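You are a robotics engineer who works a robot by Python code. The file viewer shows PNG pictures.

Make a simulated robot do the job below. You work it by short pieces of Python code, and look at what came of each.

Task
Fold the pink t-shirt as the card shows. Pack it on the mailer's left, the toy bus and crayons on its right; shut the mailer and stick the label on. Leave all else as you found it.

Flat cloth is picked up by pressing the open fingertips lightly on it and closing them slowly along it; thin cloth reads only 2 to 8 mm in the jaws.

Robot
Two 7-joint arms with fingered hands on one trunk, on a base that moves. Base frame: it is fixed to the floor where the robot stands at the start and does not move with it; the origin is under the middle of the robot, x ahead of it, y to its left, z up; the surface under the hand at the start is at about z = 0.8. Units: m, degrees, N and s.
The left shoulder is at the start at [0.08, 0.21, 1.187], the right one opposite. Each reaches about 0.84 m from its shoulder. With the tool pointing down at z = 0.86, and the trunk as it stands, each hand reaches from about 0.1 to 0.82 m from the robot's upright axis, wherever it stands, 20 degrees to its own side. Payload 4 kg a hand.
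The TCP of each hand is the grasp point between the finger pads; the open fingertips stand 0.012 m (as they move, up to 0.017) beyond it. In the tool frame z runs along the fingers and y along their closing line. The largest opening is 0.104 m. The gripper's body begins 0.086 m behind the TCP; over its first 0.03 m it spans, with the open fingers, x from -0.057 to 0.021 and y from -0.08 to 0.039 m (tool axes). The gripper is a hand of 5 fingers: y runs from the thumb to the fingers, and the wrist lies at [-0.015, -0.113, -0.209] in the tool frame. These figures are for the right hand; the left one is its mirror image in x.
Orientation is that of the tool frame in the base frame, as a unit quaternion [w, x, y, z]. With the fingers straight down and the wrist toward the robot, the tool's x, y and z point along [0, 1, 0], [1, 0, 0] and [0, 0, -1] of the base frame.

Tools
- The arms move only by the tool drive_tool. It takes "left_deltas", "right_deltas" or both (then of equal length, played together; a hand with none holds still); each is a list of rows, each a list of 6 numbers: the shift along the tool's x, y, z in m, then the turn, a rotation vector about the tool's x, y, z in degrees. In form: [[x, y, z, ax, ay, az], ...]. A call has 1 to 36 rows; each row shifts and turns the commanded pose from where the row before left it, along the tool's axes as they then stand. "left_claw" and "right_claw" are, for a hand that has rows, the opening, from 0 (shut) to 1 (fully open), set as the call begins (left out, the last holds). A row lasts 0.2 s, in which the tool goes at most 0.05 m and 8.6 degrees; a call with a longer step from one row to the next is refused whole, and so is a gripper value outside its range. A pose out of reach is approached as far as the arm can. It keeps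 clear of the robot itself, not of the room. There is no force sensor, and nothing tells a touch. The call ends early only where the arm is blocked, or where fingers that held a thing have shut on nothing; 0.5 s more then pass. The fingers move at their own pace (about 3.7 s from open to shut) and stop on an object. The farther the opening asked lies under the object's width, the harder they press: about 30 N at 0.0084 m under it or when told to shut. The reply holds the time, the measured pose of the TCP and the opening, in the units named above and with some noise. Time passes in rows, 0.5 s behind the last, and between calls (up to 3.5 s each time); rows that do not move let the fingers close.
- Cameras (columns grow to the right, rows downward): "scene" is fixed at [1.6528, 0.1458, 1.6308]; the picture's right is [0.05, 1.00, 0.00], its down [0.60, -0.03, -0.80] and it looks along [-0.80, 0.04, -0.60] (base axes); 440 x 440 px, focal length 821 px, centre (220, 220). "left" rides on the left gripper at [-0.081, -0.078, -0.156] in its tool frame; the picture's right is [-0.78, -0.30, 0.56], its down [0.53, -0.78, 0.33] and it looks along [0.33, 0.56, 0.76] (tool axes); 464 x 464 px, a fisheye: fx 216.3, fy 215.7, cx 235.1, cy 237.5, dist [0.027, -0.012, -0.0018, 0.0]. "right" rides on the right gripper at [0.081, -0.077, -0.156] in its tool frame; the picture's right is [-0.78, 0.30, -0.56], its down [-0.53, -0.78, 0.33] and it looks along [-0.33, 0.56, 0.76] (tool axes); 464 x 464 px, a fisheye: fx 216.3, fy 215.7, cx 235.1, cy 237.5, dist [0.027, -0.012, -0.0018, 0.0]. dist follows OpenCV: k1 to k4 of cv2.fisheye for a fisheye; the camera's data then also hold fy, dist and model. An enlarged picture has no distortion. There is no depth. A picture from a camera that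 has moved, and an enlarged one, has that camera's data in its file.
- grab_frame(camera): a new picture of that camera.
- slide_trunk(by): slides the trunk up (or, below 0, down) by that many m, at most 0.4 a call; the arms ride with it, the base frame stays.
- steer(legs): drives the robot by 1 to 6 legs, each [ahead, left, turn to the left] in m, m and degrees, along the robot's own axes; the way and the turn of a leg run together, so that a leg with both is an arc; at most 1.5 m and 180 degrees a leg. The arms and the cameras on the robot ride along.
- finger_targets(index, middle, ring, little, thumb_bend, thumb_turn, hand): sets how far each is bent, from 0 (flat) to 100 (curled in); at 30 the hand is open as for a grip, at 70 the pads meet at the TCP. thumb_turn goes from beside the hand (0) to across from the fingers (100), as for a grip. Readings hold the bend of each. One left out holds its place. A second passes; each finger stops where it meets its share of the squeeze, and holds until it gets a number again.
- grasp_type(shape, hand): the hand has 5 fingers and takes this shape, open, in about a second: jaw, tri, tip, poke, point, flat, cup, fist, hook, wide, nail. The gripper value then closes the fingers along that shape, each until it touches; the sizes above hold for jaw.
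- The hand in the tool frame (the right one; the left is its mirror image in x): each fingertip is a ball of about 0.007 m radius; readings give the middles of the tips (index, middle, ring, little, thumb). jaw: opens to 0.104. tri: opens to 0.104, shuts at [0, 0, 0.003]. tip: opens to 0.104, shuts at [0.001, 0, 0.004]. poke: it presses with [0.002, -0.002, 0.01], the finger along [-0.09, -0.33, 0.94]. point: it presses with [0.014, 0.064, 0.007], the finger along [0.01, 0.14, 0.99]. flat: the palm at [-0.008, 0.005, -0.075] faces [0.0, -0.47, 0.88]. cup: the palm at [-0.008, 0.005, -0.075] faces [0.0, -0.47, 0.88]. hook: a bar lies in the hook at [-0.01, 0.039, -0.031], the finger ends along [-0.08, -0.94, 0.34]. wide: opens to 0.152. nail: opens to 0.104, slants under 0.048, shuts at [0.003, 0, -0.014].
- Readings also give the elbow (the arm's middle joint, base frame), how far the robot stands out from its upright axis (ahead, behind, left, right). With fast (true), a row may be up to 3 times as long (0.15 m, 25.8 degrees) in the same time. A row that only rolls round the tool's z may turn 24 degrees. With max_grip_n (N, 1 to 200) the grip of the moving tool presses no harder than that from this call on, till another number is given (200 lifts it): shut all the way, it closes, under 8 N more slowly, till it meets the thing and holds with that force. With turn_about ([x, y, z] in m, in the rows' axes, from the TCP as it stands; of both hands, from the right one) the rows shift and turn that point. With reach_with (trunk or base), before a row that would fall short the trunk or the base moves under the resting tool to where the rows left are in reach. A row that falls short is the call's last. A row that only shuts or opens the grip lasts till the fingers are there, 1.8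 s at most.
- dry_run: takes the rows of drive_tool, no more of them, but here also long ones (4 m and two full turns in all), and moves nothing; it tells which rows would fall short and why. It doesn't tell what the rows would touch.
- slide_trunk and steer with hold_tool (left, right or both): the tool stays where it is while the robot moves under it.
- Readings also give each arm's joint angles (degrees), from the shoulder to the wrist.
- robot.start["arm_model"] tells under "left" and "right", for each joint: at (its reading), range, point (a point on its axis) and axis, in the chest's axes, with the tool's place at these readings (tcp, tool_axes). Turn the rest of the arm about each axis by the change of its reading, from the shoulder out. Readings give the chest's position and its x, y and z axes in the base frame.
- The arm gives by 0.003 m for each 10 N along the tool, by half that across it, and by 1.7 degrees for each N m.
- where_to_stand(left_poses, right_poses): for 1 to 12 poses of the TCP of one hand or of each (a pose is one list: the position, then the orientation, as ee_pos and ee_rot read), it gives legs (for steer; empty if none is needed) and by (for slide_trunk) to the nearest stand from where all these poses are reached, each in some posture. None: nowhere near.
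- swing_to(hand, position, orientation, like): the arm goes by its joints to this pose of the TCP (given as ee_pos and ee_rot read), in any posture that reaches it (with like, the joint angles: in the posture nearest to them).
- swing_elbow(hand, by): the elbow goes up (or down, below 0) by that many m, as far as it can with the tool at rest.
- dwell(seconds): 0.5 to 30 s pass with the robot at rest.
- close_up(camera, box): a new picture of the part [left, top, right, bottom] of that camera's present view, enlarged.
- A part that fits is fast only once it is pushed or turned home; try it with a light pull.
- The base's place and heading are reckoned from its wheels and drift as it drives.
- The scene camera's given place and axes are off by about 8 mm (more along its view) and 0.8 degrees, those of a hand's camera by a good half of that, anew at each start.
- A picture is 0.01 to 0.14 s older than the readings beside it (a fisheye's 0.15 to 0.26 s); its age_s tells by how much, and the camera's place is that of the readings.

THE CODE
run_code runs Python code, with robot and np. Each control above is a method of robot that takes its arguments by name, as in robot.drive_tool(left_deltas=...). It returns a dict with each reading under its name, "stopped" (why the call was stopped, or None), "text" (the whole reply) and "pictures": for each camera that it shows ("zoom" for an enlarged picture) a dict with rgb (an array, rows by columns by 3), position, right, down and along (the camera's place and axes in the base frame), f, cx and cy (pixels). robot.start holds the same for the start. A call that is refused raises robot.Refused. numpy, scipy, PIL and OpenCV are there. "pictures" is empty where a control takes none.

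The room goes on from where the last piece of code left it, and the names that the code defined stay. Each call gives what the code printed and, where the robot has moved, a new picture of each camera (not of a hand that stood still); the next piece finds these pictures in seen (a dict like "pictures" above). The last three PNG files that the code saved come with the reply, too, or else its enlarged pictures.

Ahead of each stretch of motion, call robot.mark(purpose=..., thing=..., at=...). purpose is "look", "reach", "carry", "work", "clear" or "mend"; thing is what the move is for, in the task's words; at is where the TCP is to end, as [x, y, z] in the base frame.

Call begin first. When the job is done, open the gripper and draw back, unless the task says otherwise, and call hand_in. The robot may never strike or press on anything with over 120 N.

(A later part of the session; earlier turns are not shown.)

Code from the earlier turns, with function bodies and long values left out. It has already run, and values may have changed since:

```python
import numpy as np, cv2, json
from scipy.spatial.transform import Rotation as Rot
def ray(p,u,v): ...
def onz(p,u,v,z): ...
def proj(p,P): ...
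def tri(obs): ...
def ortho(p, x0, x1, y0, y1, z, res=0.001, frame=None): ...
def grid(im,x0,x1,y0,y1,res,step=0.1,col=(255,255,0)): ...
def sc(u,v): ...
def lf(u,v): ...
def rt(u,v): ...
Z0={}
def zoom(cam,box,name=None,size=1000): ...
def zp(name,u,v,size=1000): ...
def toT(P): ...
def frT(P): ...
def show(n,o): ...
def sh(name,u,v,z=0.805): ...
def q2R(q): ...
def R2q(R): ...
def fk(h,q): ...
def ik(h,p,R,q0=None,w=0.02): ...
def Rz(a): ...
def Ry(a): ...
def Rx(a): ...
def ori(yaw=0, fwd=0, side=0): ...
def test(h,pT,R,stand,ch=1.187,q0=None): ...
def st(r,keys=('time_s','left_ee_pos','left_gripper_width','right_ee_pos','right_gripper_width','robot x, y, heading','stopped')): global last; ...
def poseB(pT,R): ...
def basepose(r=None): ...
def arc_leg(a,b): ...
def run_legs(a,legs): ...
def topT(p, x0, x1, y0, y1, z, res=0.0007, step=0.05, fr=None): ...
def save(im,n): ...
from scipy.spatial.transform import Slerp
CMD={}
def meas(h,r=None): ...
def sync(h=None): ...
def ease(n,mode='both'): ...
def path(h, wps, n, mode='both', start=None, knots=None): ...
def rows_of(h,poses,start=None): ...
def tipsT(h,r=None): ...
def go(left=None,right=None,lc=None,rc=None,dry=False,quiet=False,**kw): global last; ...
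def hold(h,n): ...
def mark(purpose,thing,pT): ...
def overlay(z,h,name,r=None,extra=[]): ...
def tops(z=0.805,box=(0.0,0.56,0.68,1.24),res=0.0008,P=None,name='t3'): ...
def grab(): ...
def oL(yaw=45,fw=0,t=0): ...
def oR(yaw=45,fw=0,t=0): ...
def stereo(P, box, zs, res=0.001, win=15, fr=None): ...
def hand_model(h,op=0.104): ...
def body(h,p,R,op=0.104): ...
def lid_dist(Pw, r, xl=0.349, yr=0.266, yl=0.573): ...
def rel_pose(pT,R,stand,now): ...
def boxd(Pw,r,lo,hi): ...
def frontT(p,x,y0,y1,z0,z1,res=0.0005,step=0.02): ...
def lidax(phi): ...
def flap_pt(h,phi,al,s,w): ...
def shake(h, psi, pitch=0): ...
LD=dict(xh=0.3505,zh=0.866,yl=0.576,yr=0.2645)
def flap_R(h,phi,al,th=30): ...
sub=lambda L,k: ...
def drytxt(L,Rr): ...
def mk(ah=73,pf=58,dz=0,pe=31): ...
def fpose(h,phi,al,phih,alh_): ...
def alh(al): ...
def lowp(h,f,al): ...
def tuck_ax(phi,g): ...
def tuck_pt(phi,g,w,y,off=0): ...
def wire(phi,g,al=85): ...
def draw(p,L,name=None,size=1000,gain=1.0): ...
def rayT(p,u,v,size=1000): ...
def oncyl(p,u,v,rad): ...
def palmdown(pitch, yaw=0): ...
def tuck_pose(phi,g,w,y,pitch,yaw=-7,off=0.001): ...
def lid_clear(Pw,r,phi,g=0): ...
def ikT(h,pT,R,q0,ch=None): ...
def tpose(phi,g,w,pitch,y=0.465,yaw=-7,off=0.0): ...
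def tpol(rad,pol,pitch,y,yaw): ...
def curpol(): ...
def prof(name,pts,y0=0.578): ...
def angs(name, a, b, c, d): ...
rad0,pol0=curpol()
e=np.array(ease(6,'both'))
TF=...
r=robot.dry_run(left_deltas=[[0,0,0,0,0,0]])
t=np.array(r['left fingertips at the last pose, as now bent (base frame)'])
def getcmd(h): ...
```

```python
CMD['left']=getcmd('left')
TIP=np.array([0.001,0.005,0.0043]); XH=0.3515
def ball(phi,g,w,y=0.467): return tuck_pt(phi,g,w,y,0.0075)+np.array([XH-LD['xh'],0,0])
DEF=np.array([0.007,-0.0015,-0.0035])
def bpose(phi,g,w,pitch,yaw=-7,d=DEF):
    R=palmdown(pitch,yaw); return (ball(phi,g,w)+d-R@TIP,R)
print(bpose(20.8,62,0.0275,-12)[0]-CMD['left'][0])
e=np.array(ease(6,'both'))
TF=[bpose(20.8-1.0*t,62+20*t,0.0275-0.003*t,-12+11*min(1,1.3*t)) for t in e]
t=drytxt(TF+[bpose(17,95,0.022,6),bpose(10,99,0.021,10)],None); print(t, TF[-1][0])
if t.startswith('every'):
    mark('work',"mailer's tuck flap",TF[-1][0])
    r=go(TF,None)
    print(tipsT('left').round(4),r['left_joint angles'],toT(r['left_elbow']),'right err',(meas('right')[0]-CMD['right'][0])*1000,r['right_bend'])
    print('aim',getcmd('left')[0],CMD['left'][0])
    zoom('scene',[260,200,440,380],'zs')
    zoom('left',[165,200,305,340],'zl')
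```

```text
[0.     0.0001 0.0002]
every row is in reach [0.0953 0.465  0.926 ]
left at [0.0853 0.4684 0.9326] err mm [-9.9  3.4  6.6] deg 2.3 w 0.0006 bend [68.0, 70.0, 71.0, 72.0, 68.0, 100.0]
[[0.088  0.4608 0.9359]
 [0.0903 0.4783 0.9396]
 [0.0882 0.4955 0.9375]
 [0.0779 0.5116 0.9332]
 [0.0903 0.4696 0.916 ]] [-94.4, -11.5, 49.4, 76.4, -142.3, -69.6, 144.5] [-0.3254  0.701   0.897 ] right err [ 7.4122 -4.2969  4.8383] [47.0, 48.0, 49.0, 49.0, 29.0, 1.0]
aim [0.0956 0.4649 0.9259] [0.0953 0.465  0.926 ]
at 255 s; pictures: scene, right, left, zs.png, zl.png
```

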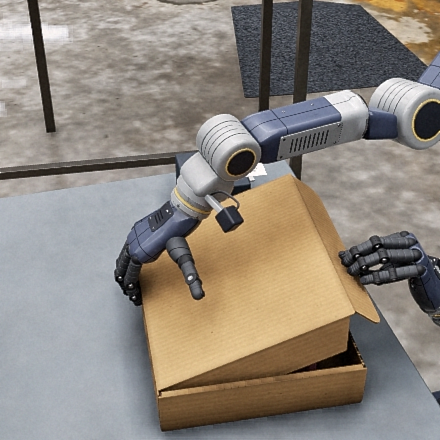

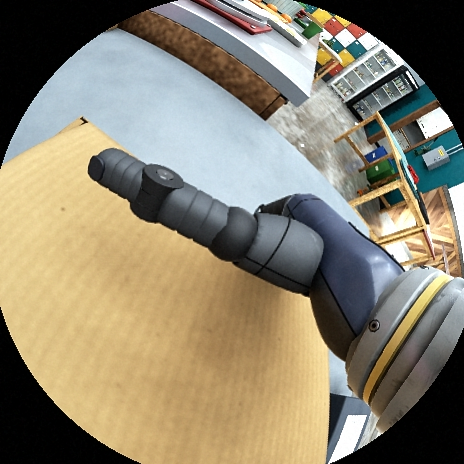

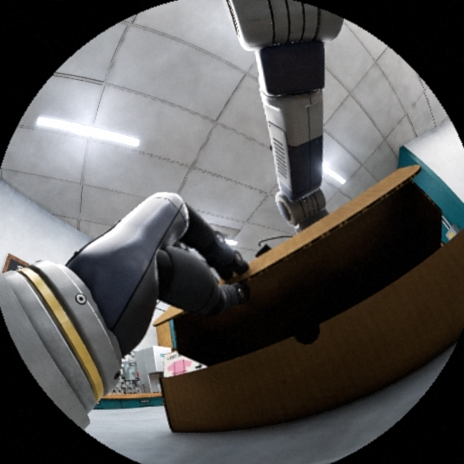

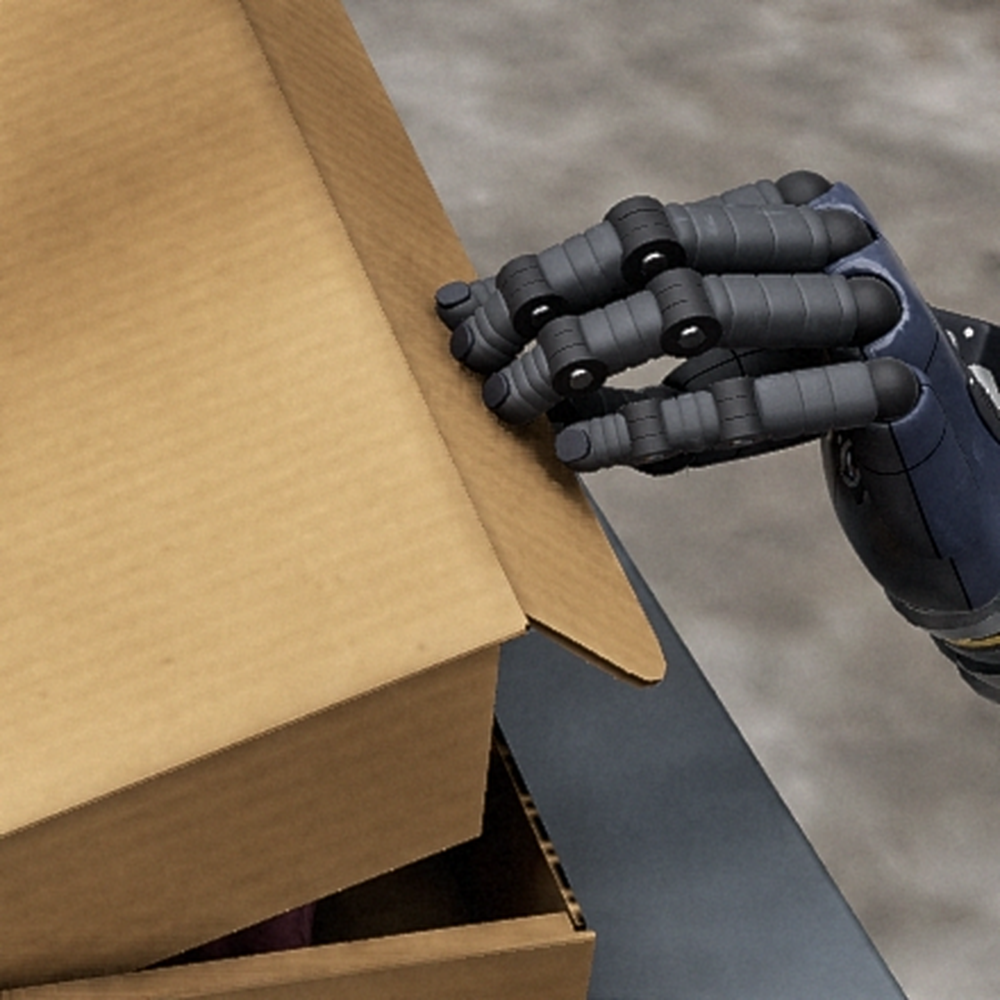

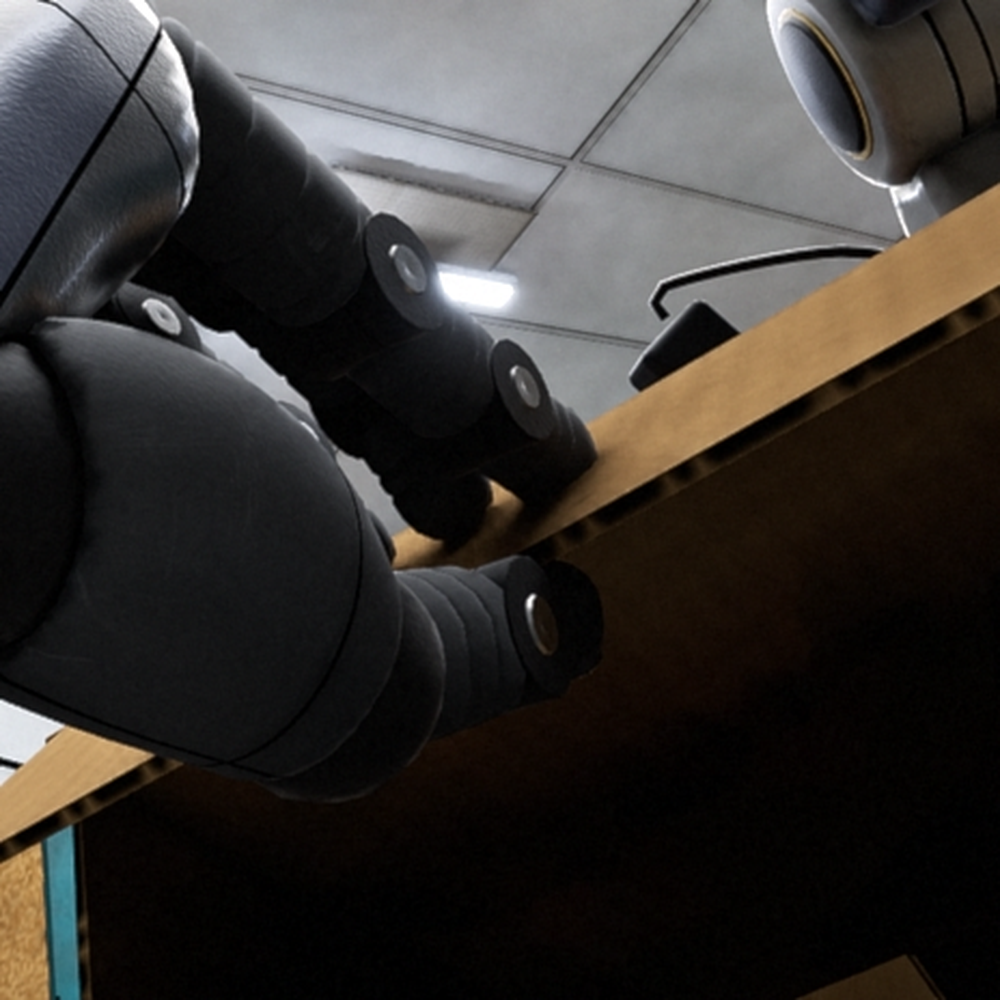

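```python
r=robot.finger_targets(thumb_bend=45,hand='left'); st(r)
print(tipsT('left').round(4),r['left_bend'],'left err',(meas('left')[0]-CMD['left'][0])*1000,'right err',(meas('right')[0]-CMD['right'][0])*1000,r['right_bend'])
zoom('scene',[260,200,440,380],'zs')
zoom('left',[165,200,305,340],'zl')
```

```text
{'time_s': 256.1, 'left_ee_pos': [0.8087, 0.3475, 0.927], 'left_gripper_width': 0.035, 'right_ee_pos': [0.7783, 0.1097, 0.8581], 'right_gripper_width': 0.1378, 'robot x, y, heading': [0.6638, 0.8195, -78.1], 'stopped': None}
[[0.096  0.4597 0.9288]
 [0.0969 0.4779 0.934 ]
 [0.0957 0.4937 0.932 ]
 [0.0853 0.5099 0.9282]
 [0.0969 0.4712 0.88  ]] [71.0, 70.0, 71.0, 72.0, 43.0, 100.0] left err [-2.7255  1.6355  1.0317] right err [ 1.6718 -0.5208  3.4383] [49.0, 48.0, 49.0, 49.0, 34.0, 1.0]
at 256 s; pictures: scene, right, left, zs.png, zl.png
```

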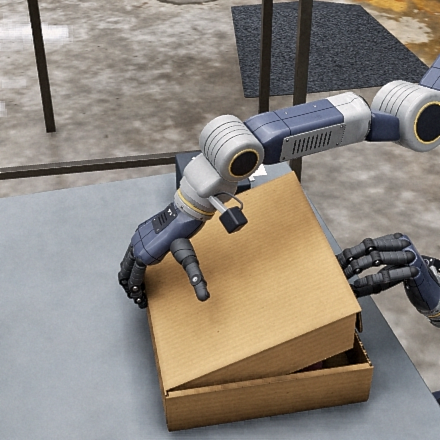

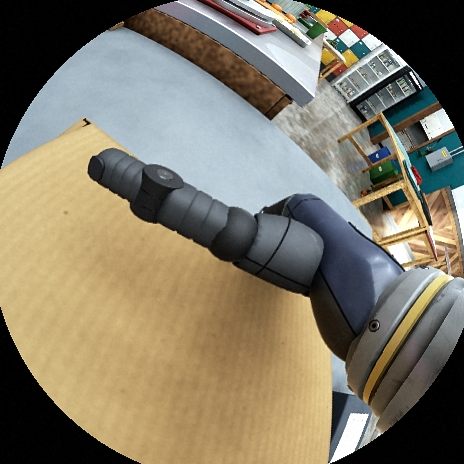

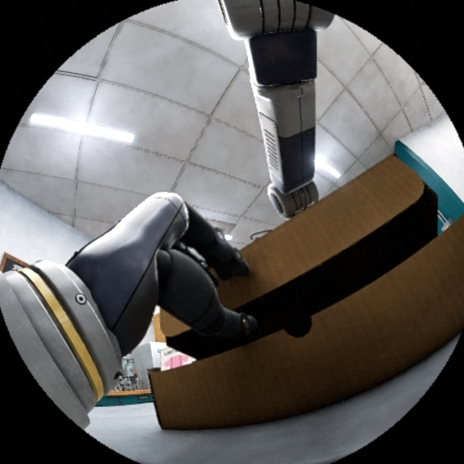

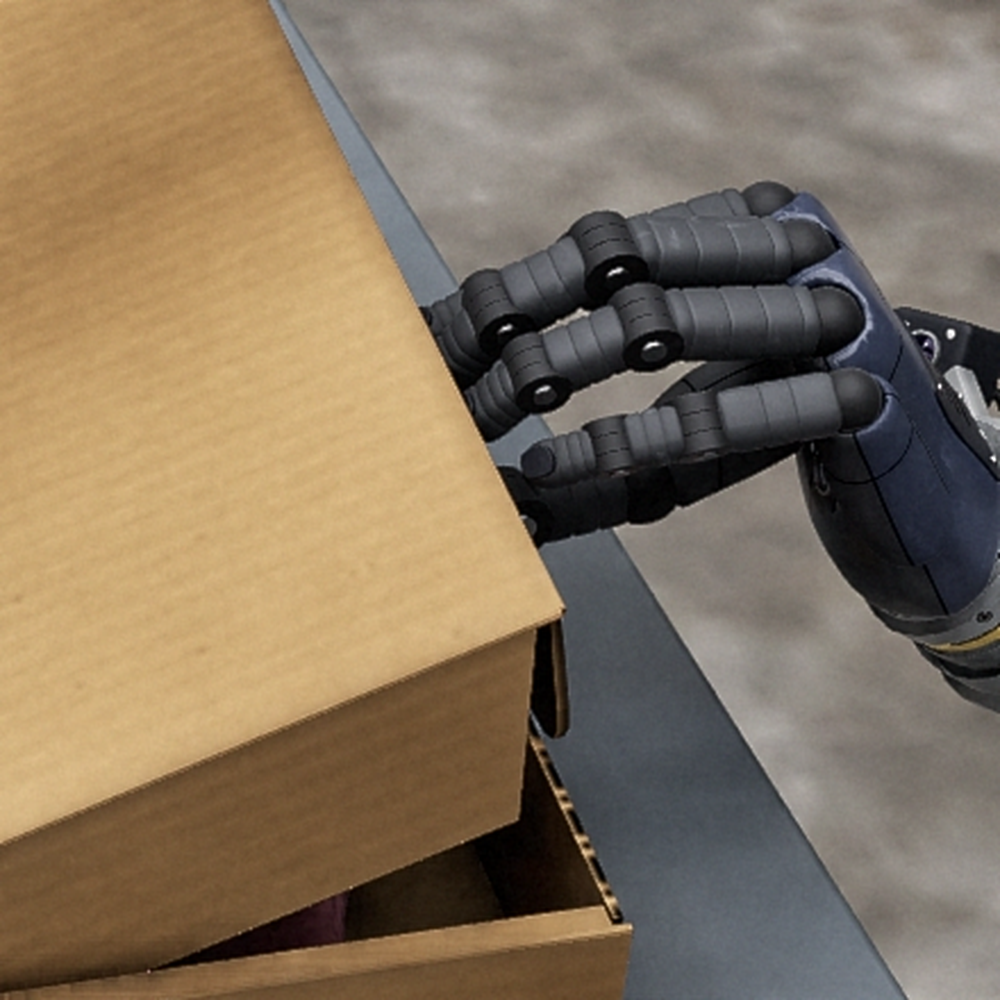

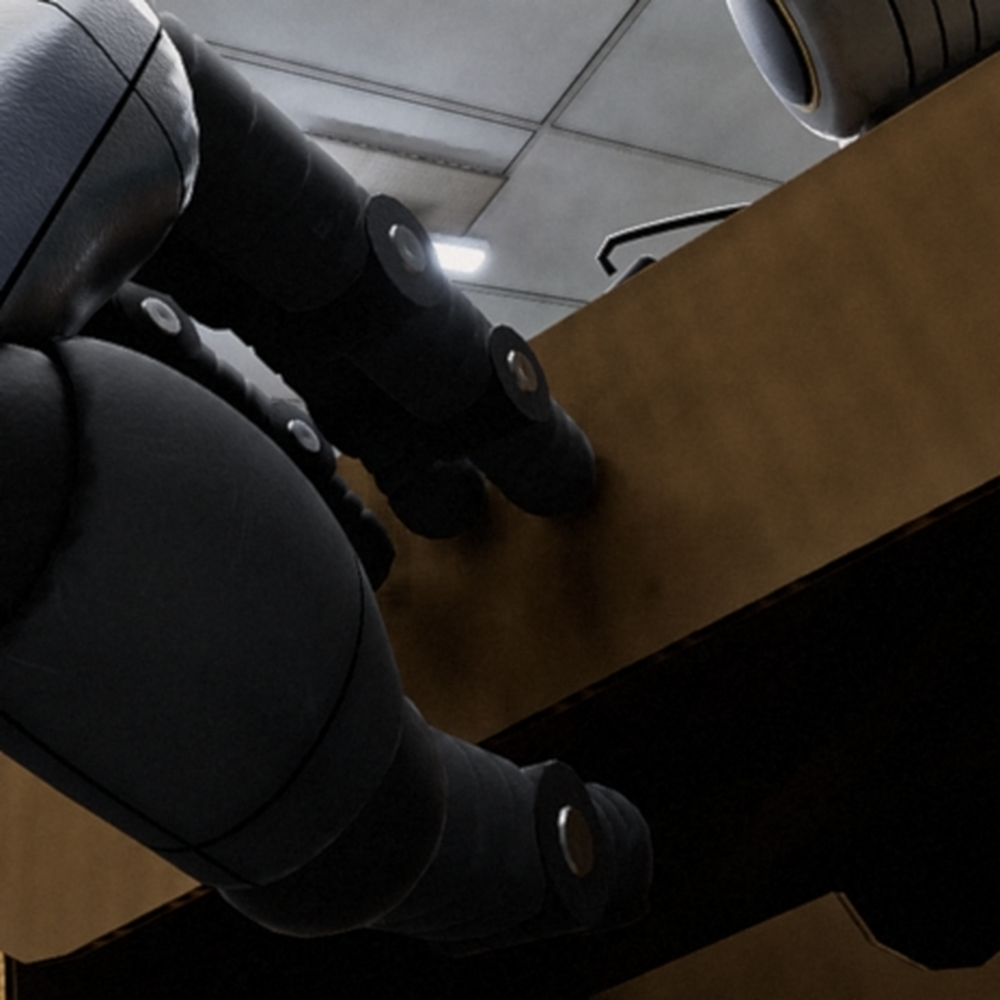

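```python
angs('zs',(0,846),(563,610),(556,622),(561,715))
print(prof('zs',[(563,610),(561,737),(622,922),(608,912)],0.578), prof('zs',[(631,927)],0.59))
G=grab()
LD0=dict(LD); LD['xh']=0.346
draw(G['left'],wire(18.5,103),'wleft',gain=1.4)
zoom('scene',[330,290,400,380],'zs2')
print(tipsT('right'))
save(topT(G['right'],0.16,0.42,0.22,0.62,0.8665,0.0004,0.02),'t3')
```

```text
phi 16.9 flap -81.4 gamma 98.3 crease [0.103  0.9343]
[[0.103  0.9343]
 [0.099  0.894 ]
 [0.076  0.8268]
 [0.0801 0.8314]] [[0.0804 0.8388]]
[[0.3535 0.3878 0.8515]
 [0.3536 0.3714 0.8517]
 [0.353  0.3588 0.8558]
 [0.3545 0.3442 0.8674]
 [0.2938 0.4957 0.9429]]
at 256 s; pictures: wleft.png, zs2.png, t3.png
```

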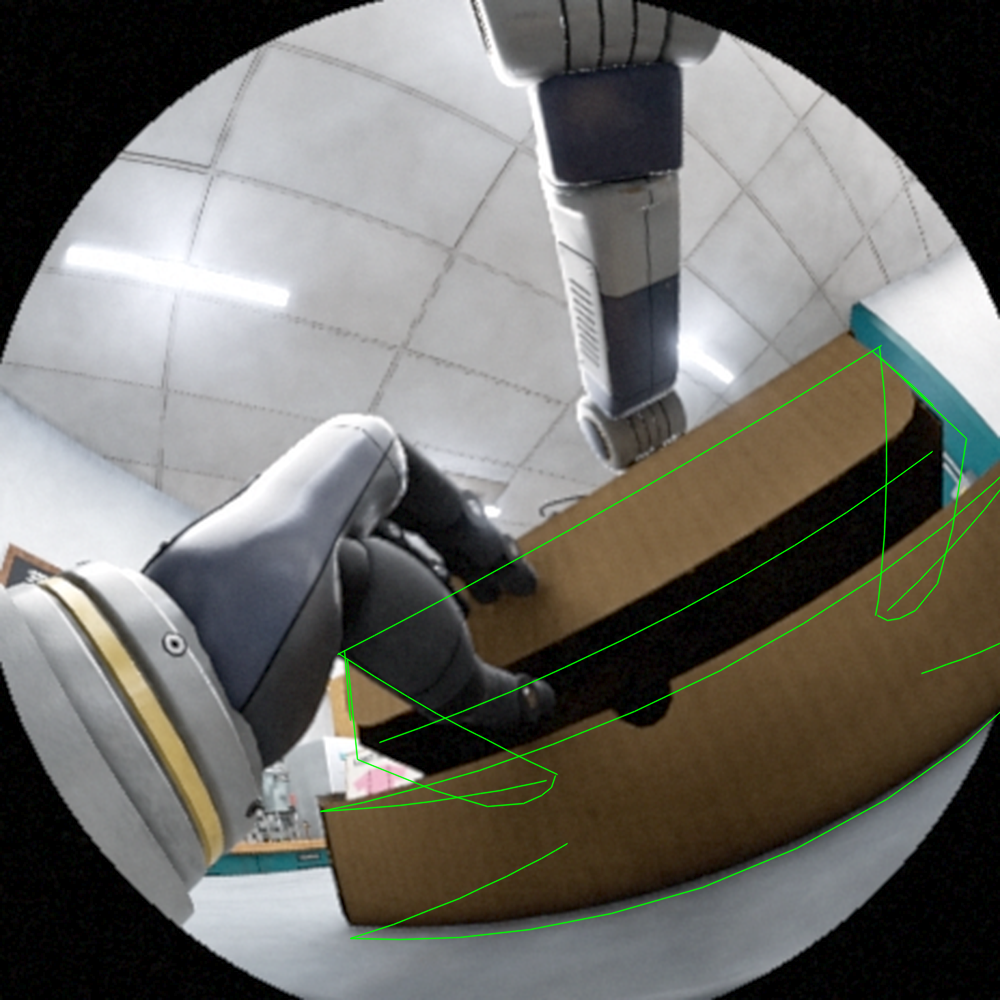

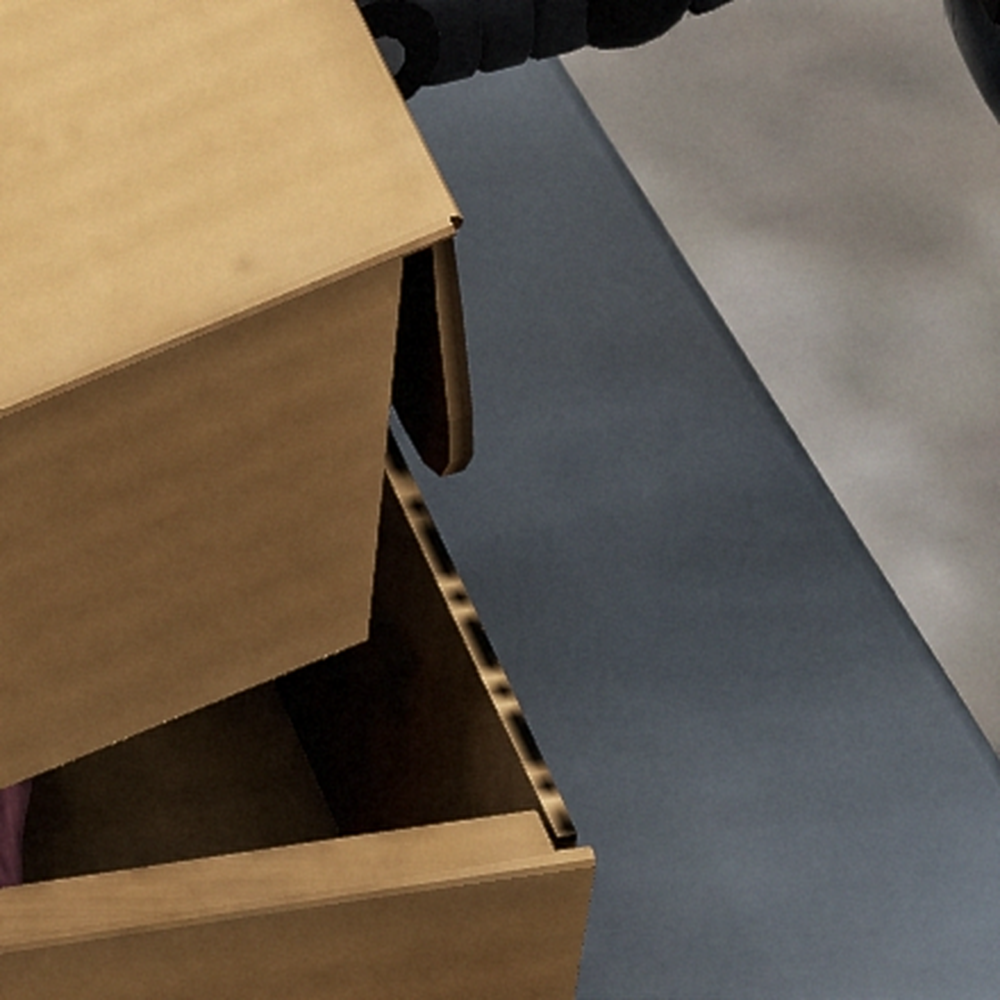

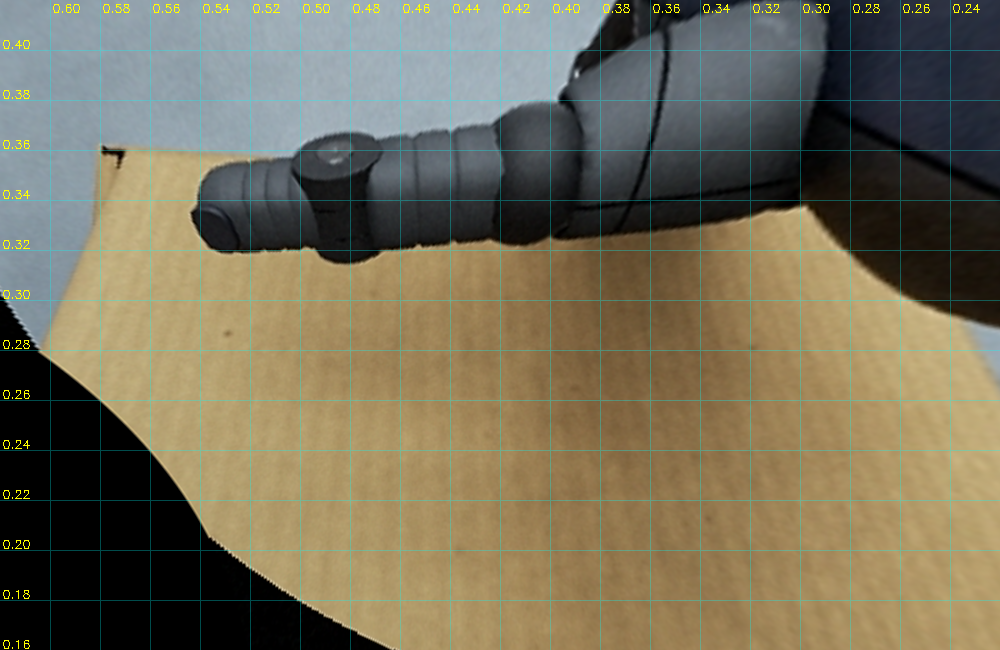

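```python
XH=0.350
B0=CMD['left'][0]+CMD['left'][1]@TIP; rad0=np.hypot(XH-B0[0],B0[2]-0.866); pol0=np.degrees(np.arctan2(B0[2]-0.866,XH-B0[0])); yb=B0[1]; print(B0,rad0,pol0)
def bpol(rad,pol,pitch,yaw=-7):
    R=palmdown(pitch,yaw); a=np.radians(pol)
    return (np.array([XH-rad*np.cos(a),yb,0.866+rad*np.sin(a)])-R@TIP,R)
e=np.array(ease(9,'both'))
TF=[bpol(rad0,pol0+(8.3-pol0)*t**2,-1+28*min(1,1.25*t)) for t in e]
th=np.array(last['left_fingertips'])[4]
print(np.array([p+R@th for p,R in TF])[:,[0,2]].round(3).tolist())
t=drytxt(TF+[bpol(rad0,2.7,30)],None); print(t)
if t.startswith('every'):
    mark('work',"mailer's tuck flap",TF[-1][0])
    r=go(TF,None)
    print(tipsT('left').round(4),r['left_joint angles'],'right err',(meas('right')[0]-CMD['right'][0])*1000,r['right_bend'])
    zoom('scene',[330,300,400,390],'zs2')
    zoom('left',[165,180,345,360],'zl')
```

```text
[0.0996 0.4655 0.931 ] 0.25873513779815915 14.559585358706771
[[0.098, 0.879], [0.095, 0.879], [0.09, 0.878], [0.085, 0.876], [0.08, 0.873], [0.074, 0.87], [0.071, 0.865], [0.07, 0.86], [0.07, 0.858]]
every row is in reach
left at [0.0863 0.4673 0.9019] err mm [-1.5  2.   1.1] deg 0.2 w 0.029 bend [72.0, 71.0, 71.0, 72.0, 46.0, 100.0]
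[[0.0886 0.4605 0.8997]
 [0.0907 0.4778 0.906 ]
 [0.0918 0.494  0.9063]
 [0.0812 0.5103 0.9087]
 [0.0694 0.4743 0.863 ]] [-80.5, -19.1, 32.1, 99.9, -101.1, -45.0, 109.8] right err [ 2.6439 -1.2386  1.8383] [50.0, 51.0, 50.0, 49.0, 34.0, 1.0]
at 259 s; pictures: scene, left, zs2.png, zl.png
```

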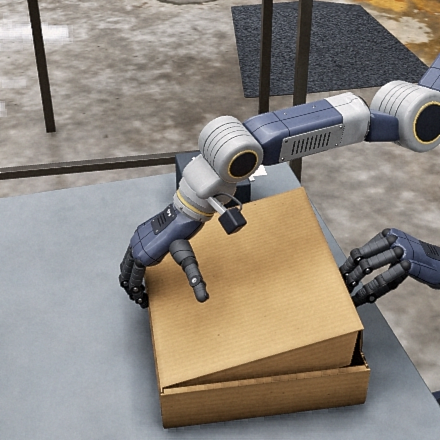

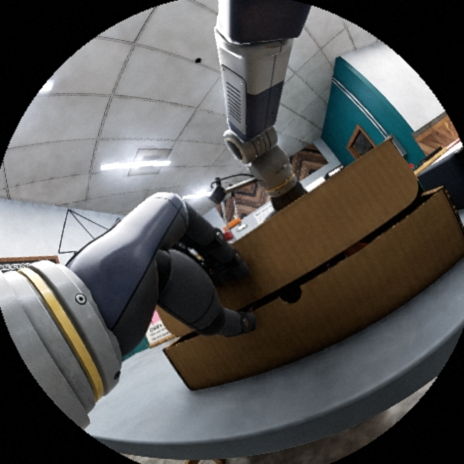

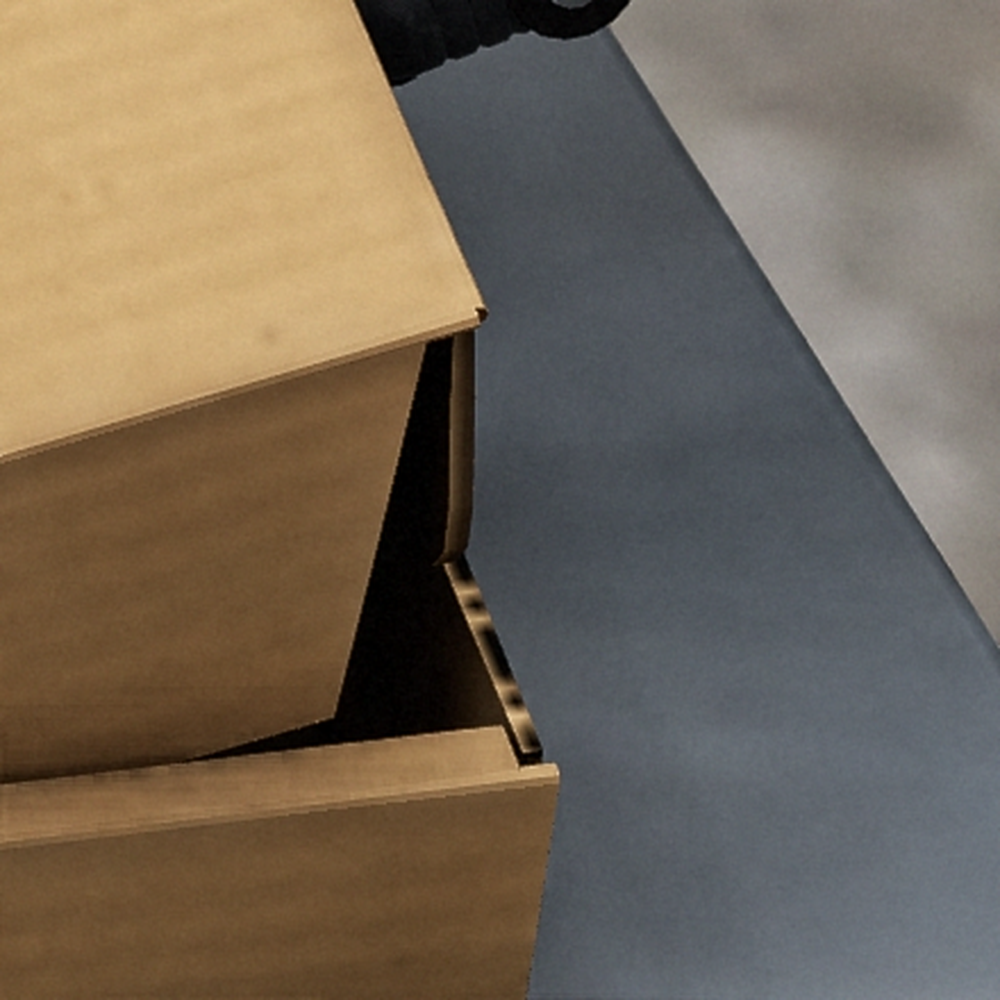

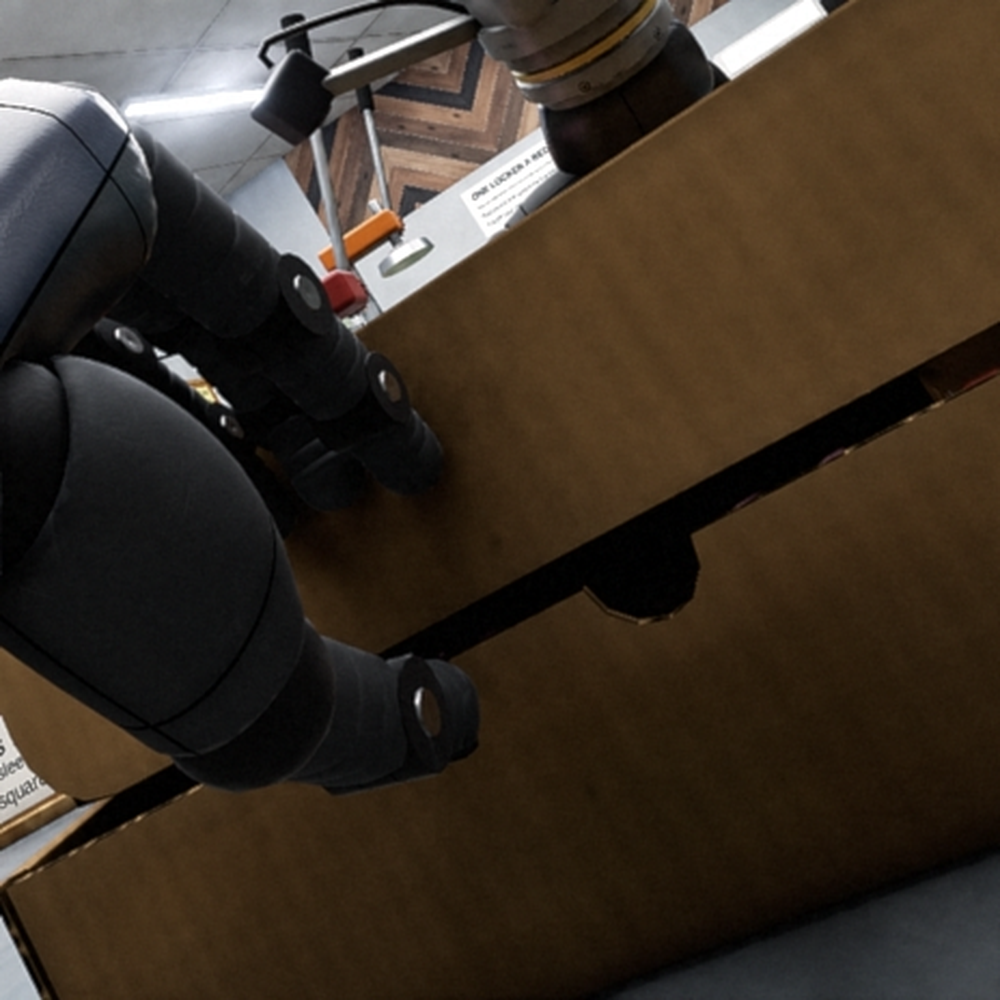

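```python
e=np.array(ease(7,'both'))
TF=[bpol(rad0-0.0015*min(1,4*t),8.3+(2.9-8.3)*t,27+4*t) for t in e]
t=drytxt(TF,None); print(t)
if t.startswith('every'):
    mark('work',"mailer's tuck flap",TF[-1][0])
    r=go(TF,None)
    print(tipsT('left').round(4),r['left_joint angles'],'right err',(meas('right')[0]-CMD['right'][0])*1000,r['right_bend'])
    zoom('scene',[330,310,400,400],'zs2')
    zoom('left',[165,180,345,360],'zl')
```

```text
every row is in reach
left at [0.0846 0.4672 0.8788] err mm [-2.2  2.   1.9] deg 0.8 w 0.0285 bend [71.0, 72.0, 71.0, 72.0, 46.0, 100.0]
[[0.0853 0.4621 0.8759]
 [0.0873 0.4781 0.8815]
 [0.0902 0.4939 0.8832]
 [0.0796 0.5101 0.8864]
 [0.0653 0.4747 0.841 ]] [-79.6, -18.7, 30.9, 98.2, -98.3, -44.8, 108.2] right err [ 2.0778 -1.0161  1.9383] [49.0, 49.0, 50.0, 49.0, 34.0, 1.0]
at 261 s; pictures: scene, left, zs2.png, zl.png
```

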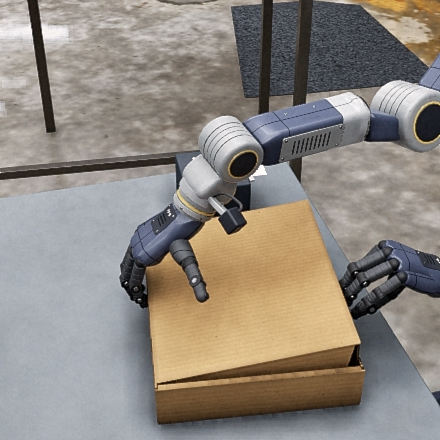

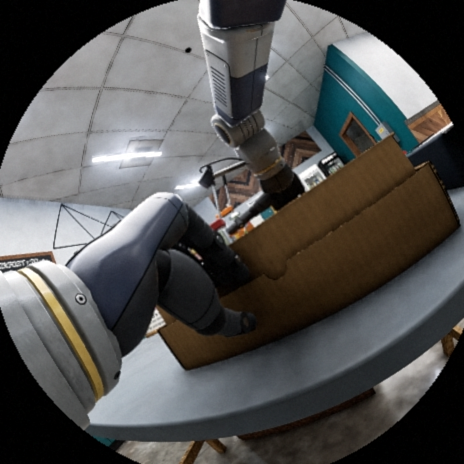

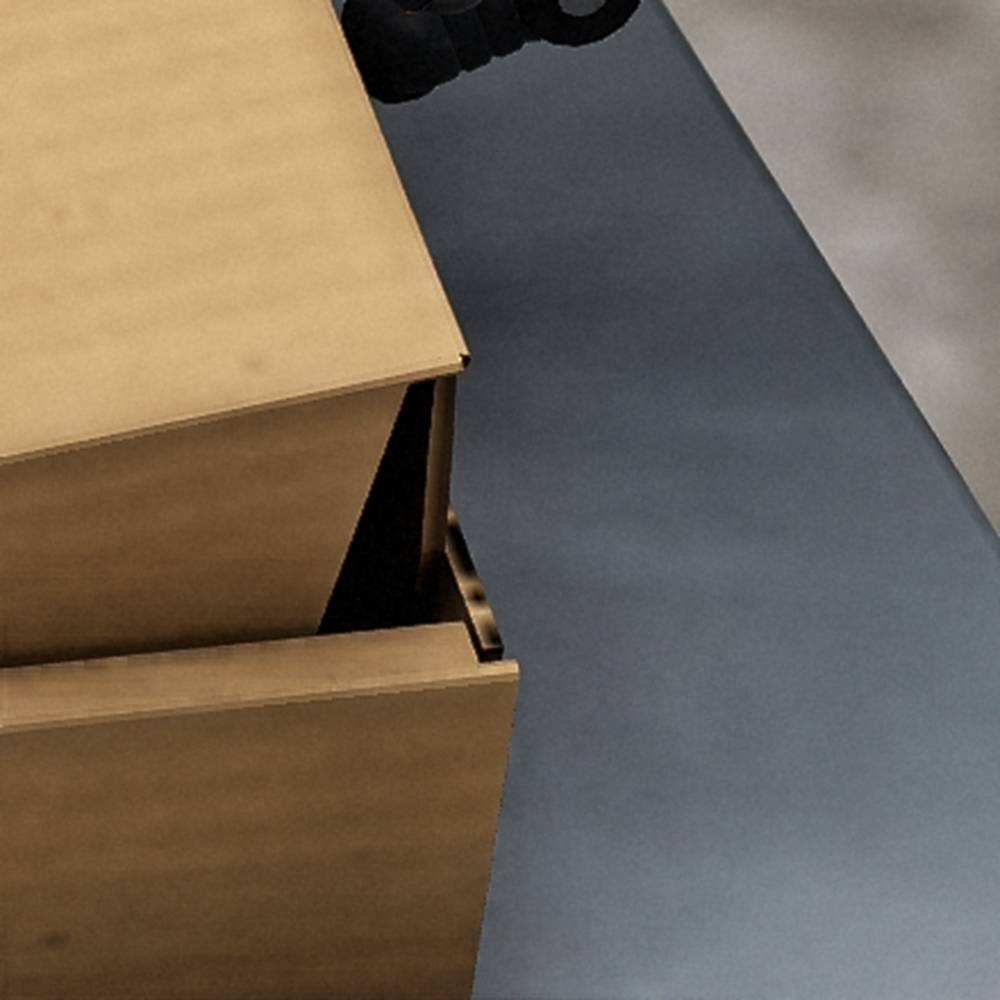

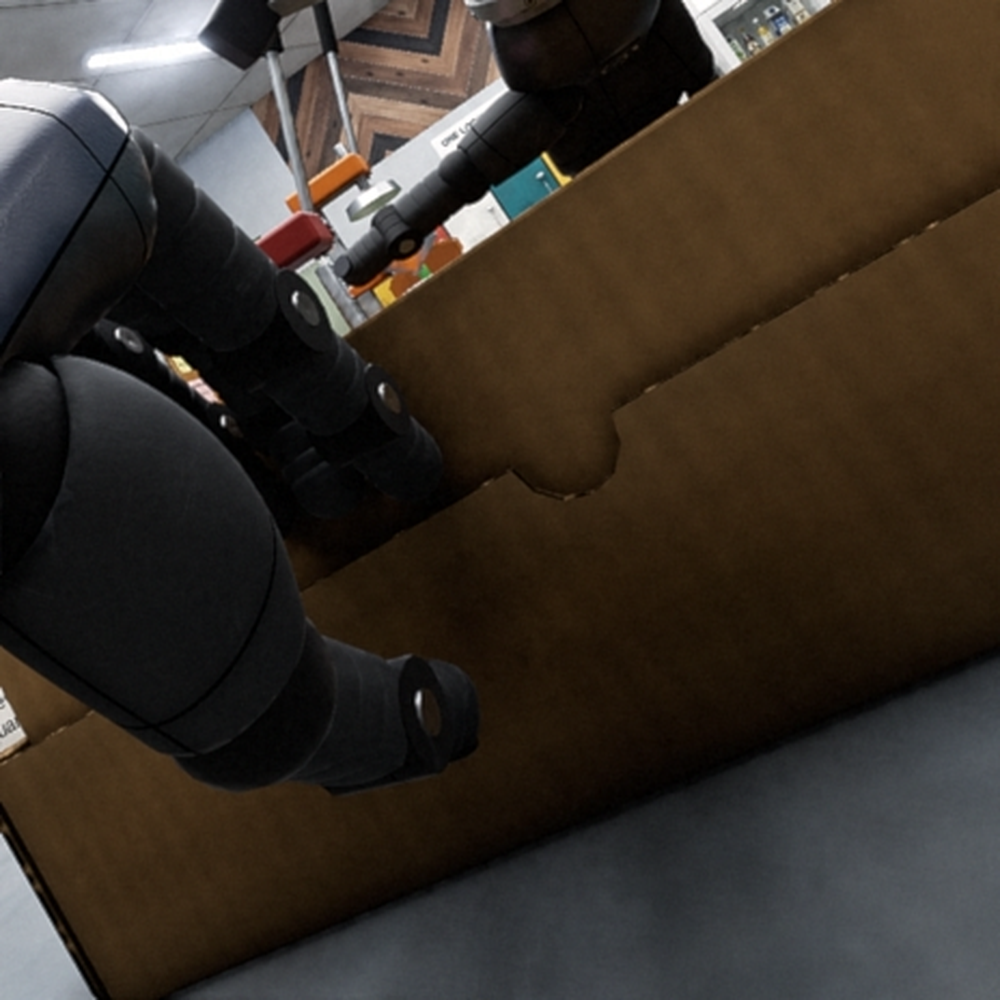

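```python
tipi=np.array([0.001,0.005,0.0043])
def bp(x,z,pitch,y=0.466): 
    R=palmdown(pitch,-7); return (np.array([x,y,z])-R@tipi,R)
B0=CMD['left'][0]+CMD['left'][1]@tipi; print(B0)
W=[bp(0.076,0.883,33),bp(0.076,0.915,40),bp(0.094,0.927,45),bp(0.108,0.917,47),bp(0.107,0.8755,47)]
TF=path('left',W,18,knots=[0.16,0.34,0.47,0.6,1.0])
ft=np.array(last['left_fingertips'])
print([ (np.round((p+R@ft[1])[[0,2]],3).tolist(),np.round((p+R@ft[4])[[0,2]],3).tolist()) for p,R in TF])
t=drytxt(TF,None); print(t)
if t.startswith('every'):
    mark('work',"mailer's lid",TF[-1][0])
    r=go(TF,None)
    print(tipsT('left').round(4),r['left_joint angles'],'right err',(meas('right')[0]-CMD['right'][0])*1000,r['right_bend'])
    zoom('scene',[320,320,410,410],'zs2')
    zoom('left',[165,180,345,360],'zl')
```

```text
[0.0931 0.4655 0.879 ]
[([0.086, 0.88], [0.064, 0.84]), ([0.08, 0.88], [0.057, 0.84]), ([0.074, 0.882], [0.05, 0.843]), ([0.072, 0.886], [0.048, 0.847]), ([0.073, 0.898], [0.046, 0.86]), ([0.073, 0.912], [0.045, 0.875]), ([0.075, 0.921], [0.046, 0.885]), ([0.086, 0.928], [0.055, 0.893]), ([0.095, 0.928], [0.063, 0.894]), ([0.103, 0.922], [0.071, 0.89]), ([0.105, 0.917], [0.072, 0.884]), ([0.105, 0.911], [0.072, 0.878]), ([0.105, 0.905], [0.072, 0.873]), ([0.105, 0.899], [0.072, 0.866]), ([0.104, 0.892], [0.072, 0.859]), ([0.104, 0.885], [0.072, 0.852]), ([0.104, 0.88], [0.071, 0.847]), ([0.104, 0.877], [0.071, 0.845])]
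every row is in reach
left at [0.1005 0.4668 0.8751] err mm [ 0.1  1.  -0.1] deg 0.2 w 0.0306 bend [71.0, 72.0, 71.0, 72.0, 48.0, 100.0]
[[0.1027 0.4602 0.8739]
 [0.105  0.4777 0.8766]
 [0.1075 0.4933 0.8785]
 [0.0985 0.5095 0.8852]
 [0.0721 0.4746 0.8435]] [-71.8, -11.9, 33.9, 106.5, -56.7, -36.1, 64.2] right err [-0.2991  0.307   0.7383] [50.0, 50.0, 50.0, 49.0, 34.0, 2.0]
at 265 s; pictures: scene, right, left, zs2.png, zl.png
```

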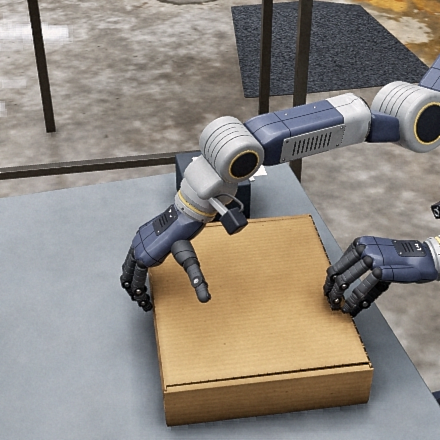

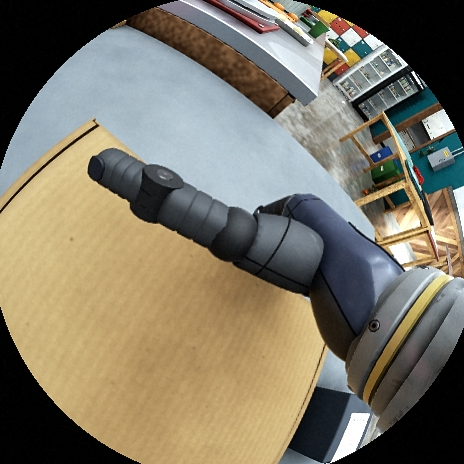

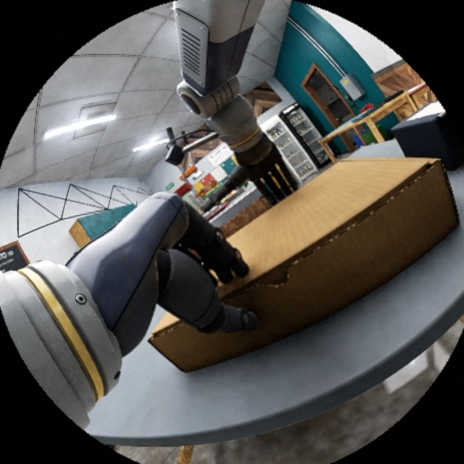

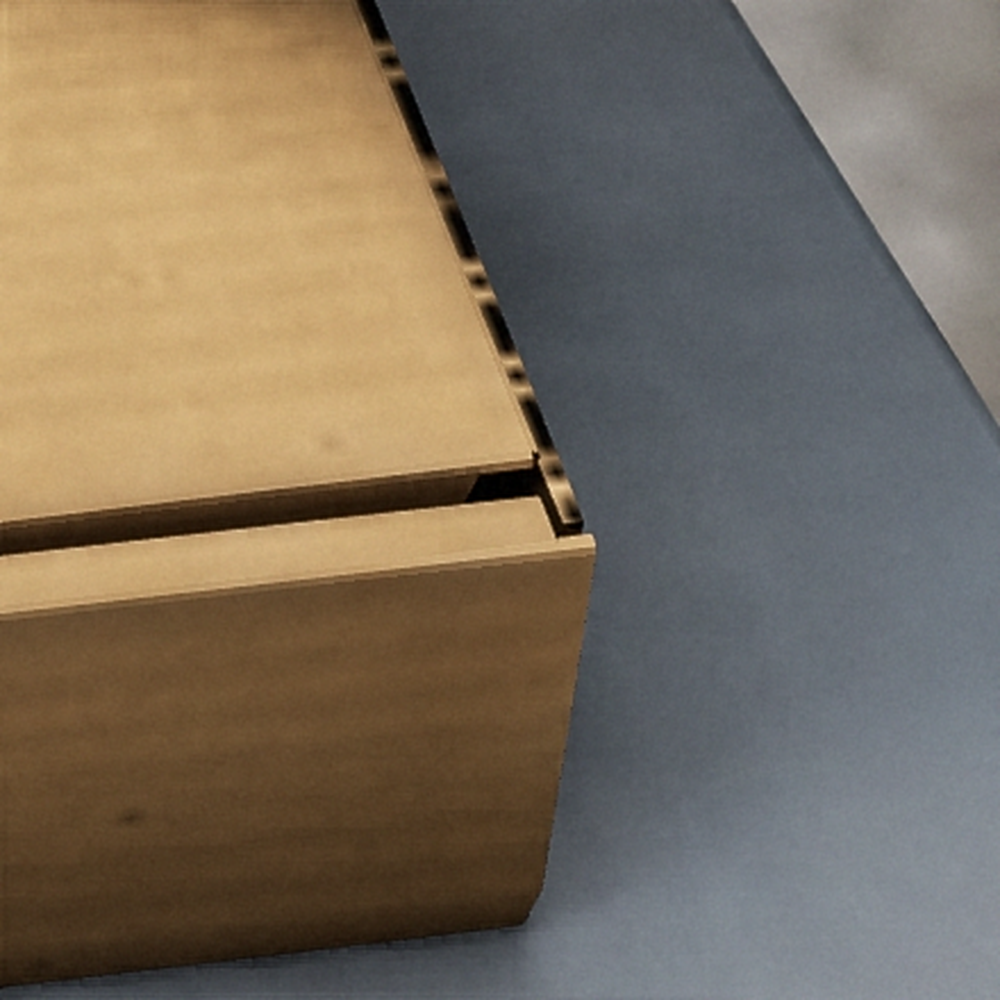

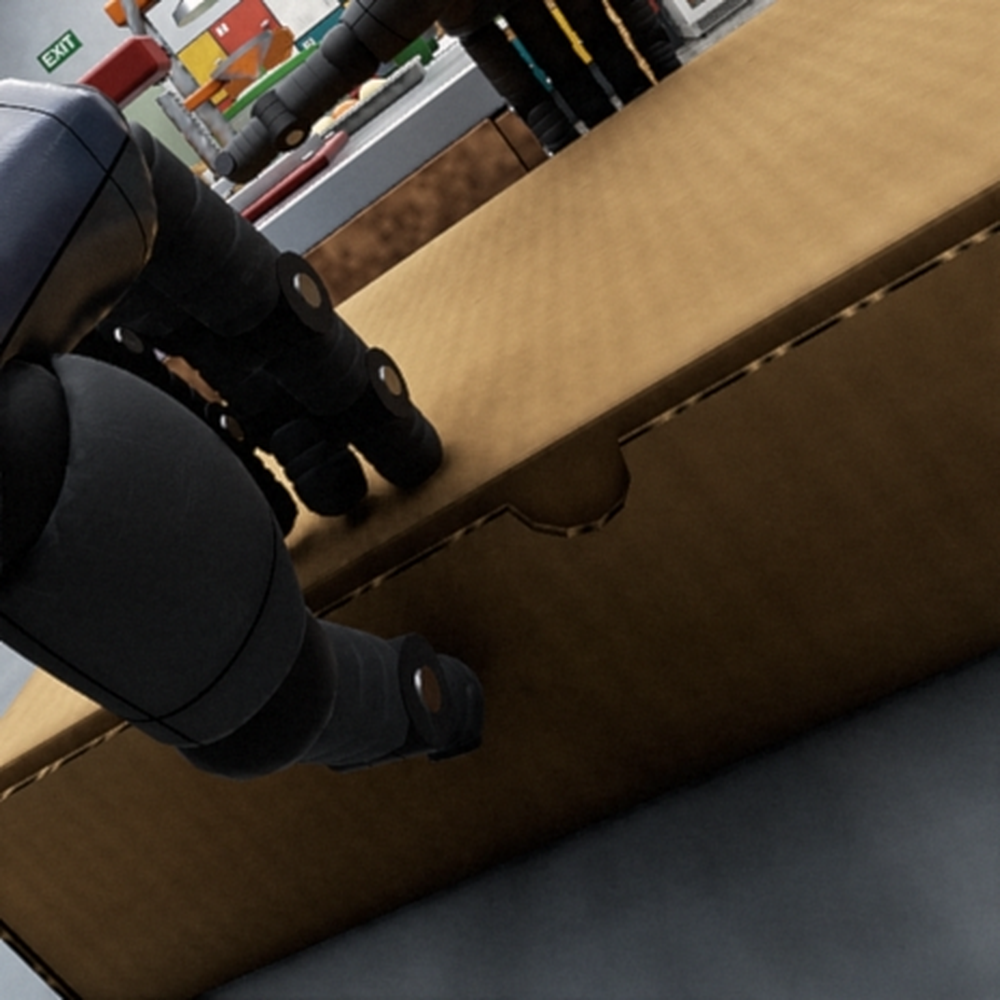

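```python
TF=path('left',[(CMD['left'][0]+np.array([0,0,-0.004]),None)],3)
p0,Rr=CMD['right']; Rl=palmdown(25,-2); pl=np.array([0.042,0.122,0.892])
sl=Slerp([0,1],Rot.from_matrix([Rr,Rl]))
RA=path('right',[(p0+np.array([0.008,0,0.02]),Rr),(np.array([0.305,0.36,0.93]),sl(0.05).as_matrix()),(np.array([0.19,0.235,0.965]),sl(0.4).as_matrix()),(np.array([0.06,0.135,0.935]),sl(0.85).as_matrix()),(pl,Rl)],24,knots=[0.08,0.2,0.52,0.85,1])
for p,R in RA:
    A,ra=body('right',p,R,0.052); B,rb=body('left',*TF[-1],0.03)
    print(p.round(3),round(float(boxd(A,ra,(0.08,0.25,0.8),(0.345,0.59,0.868)).min()),3),round(float(boxd(A,ra,(0.088,0.055,0.8),(0.235,0.18,0.87)).min()),3),round(float(boxd(A,ra,(0.008,-0.01,0.7),(1,1,0.8005)).min()),3),round(float((np.linalg.norm(A[:,None]-B[None],axis=2)-ra[:,None]-rb[None]).min()),3))
nxt=[(np.array([0.105,0.12,0.868]),Rl),(np.array([0.11,0.12,0.92]),Rl),(np.array([0.12,0.27,0.95]),palmdown(32,-3)),(np.array([0.16,0.42,0.93]),palmdown(36,-4)),(np.array([0.17,0.42,0.885]),palmdown(36,-4))]
print(drytxt(TF,RA)); print(drytxt(None,RA+nxt))
```

```text
[0.32  0.388 0.857] -0.008 0.194 0.042 0.148
[0.324 0.388 0.865] -0.008 0.198 0.049 0.154
[0.325 0.388 0.879] 0.003 0.199 0.063 0.159
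[0.319 0.379 0.902] 0.021 0.193 0.088 0.162
[0.309 0.365 0.925] 0.044 0.183 0.111 0.163
[0.298 0.352 0.935] 0.056 0.172 0.123 0.162
[0.285 0.336 0.943] 0.063 0.158 0.13 0.16
[0.27  0.318 0.95 ] 0.068 0.144 0.135 0.162
[0.252 0.298 0.956] 0.071 0.13 0.139 0.156
[0.234 0.279 0.96 ] 0.074 0.117 0.141 0.153
[0.216 0.26  0.963] 0.075 0.106 0.143 0.153
[0.198 0.242 0.965] 0.075 0.094 0.142 0.157
[0.18  0.226 0.965] 0.076 0.083 0.14 0.162
[0.16  0.21  0.963] 0.079 0.073 0.137 0.151
[0.139 0.193 0.96 ] 0.084 0.063 0.132 0.14
[0.118 0.177 0.956] 0.09 0.056 0.126 0.134
[0.098 0.163 0.952] 0.098 0.051 0.119 0.133
[0.081 0.15  0.946] 0.106 0.05 0.112 0.137
[0.067 0.14  0.94 ] 0.115 0.051 0.104 0.142
[0.058 0.133 0.933] 0.12 0.051 0.096 0.147
[0.051 0.128 0.922] 0.124 0.05 0.084 0.152
[0.045 0.124 0.908] 0.127 0.049 0.069 0.159
[0.043 0.122 0.897] 0.129 0.05 0.058 0.163
[0.042 0.122 0.892] 0.127 0.05 0.053 0.166
every row is in reach
every row is in reach
at 265 s; pictures: scene
```

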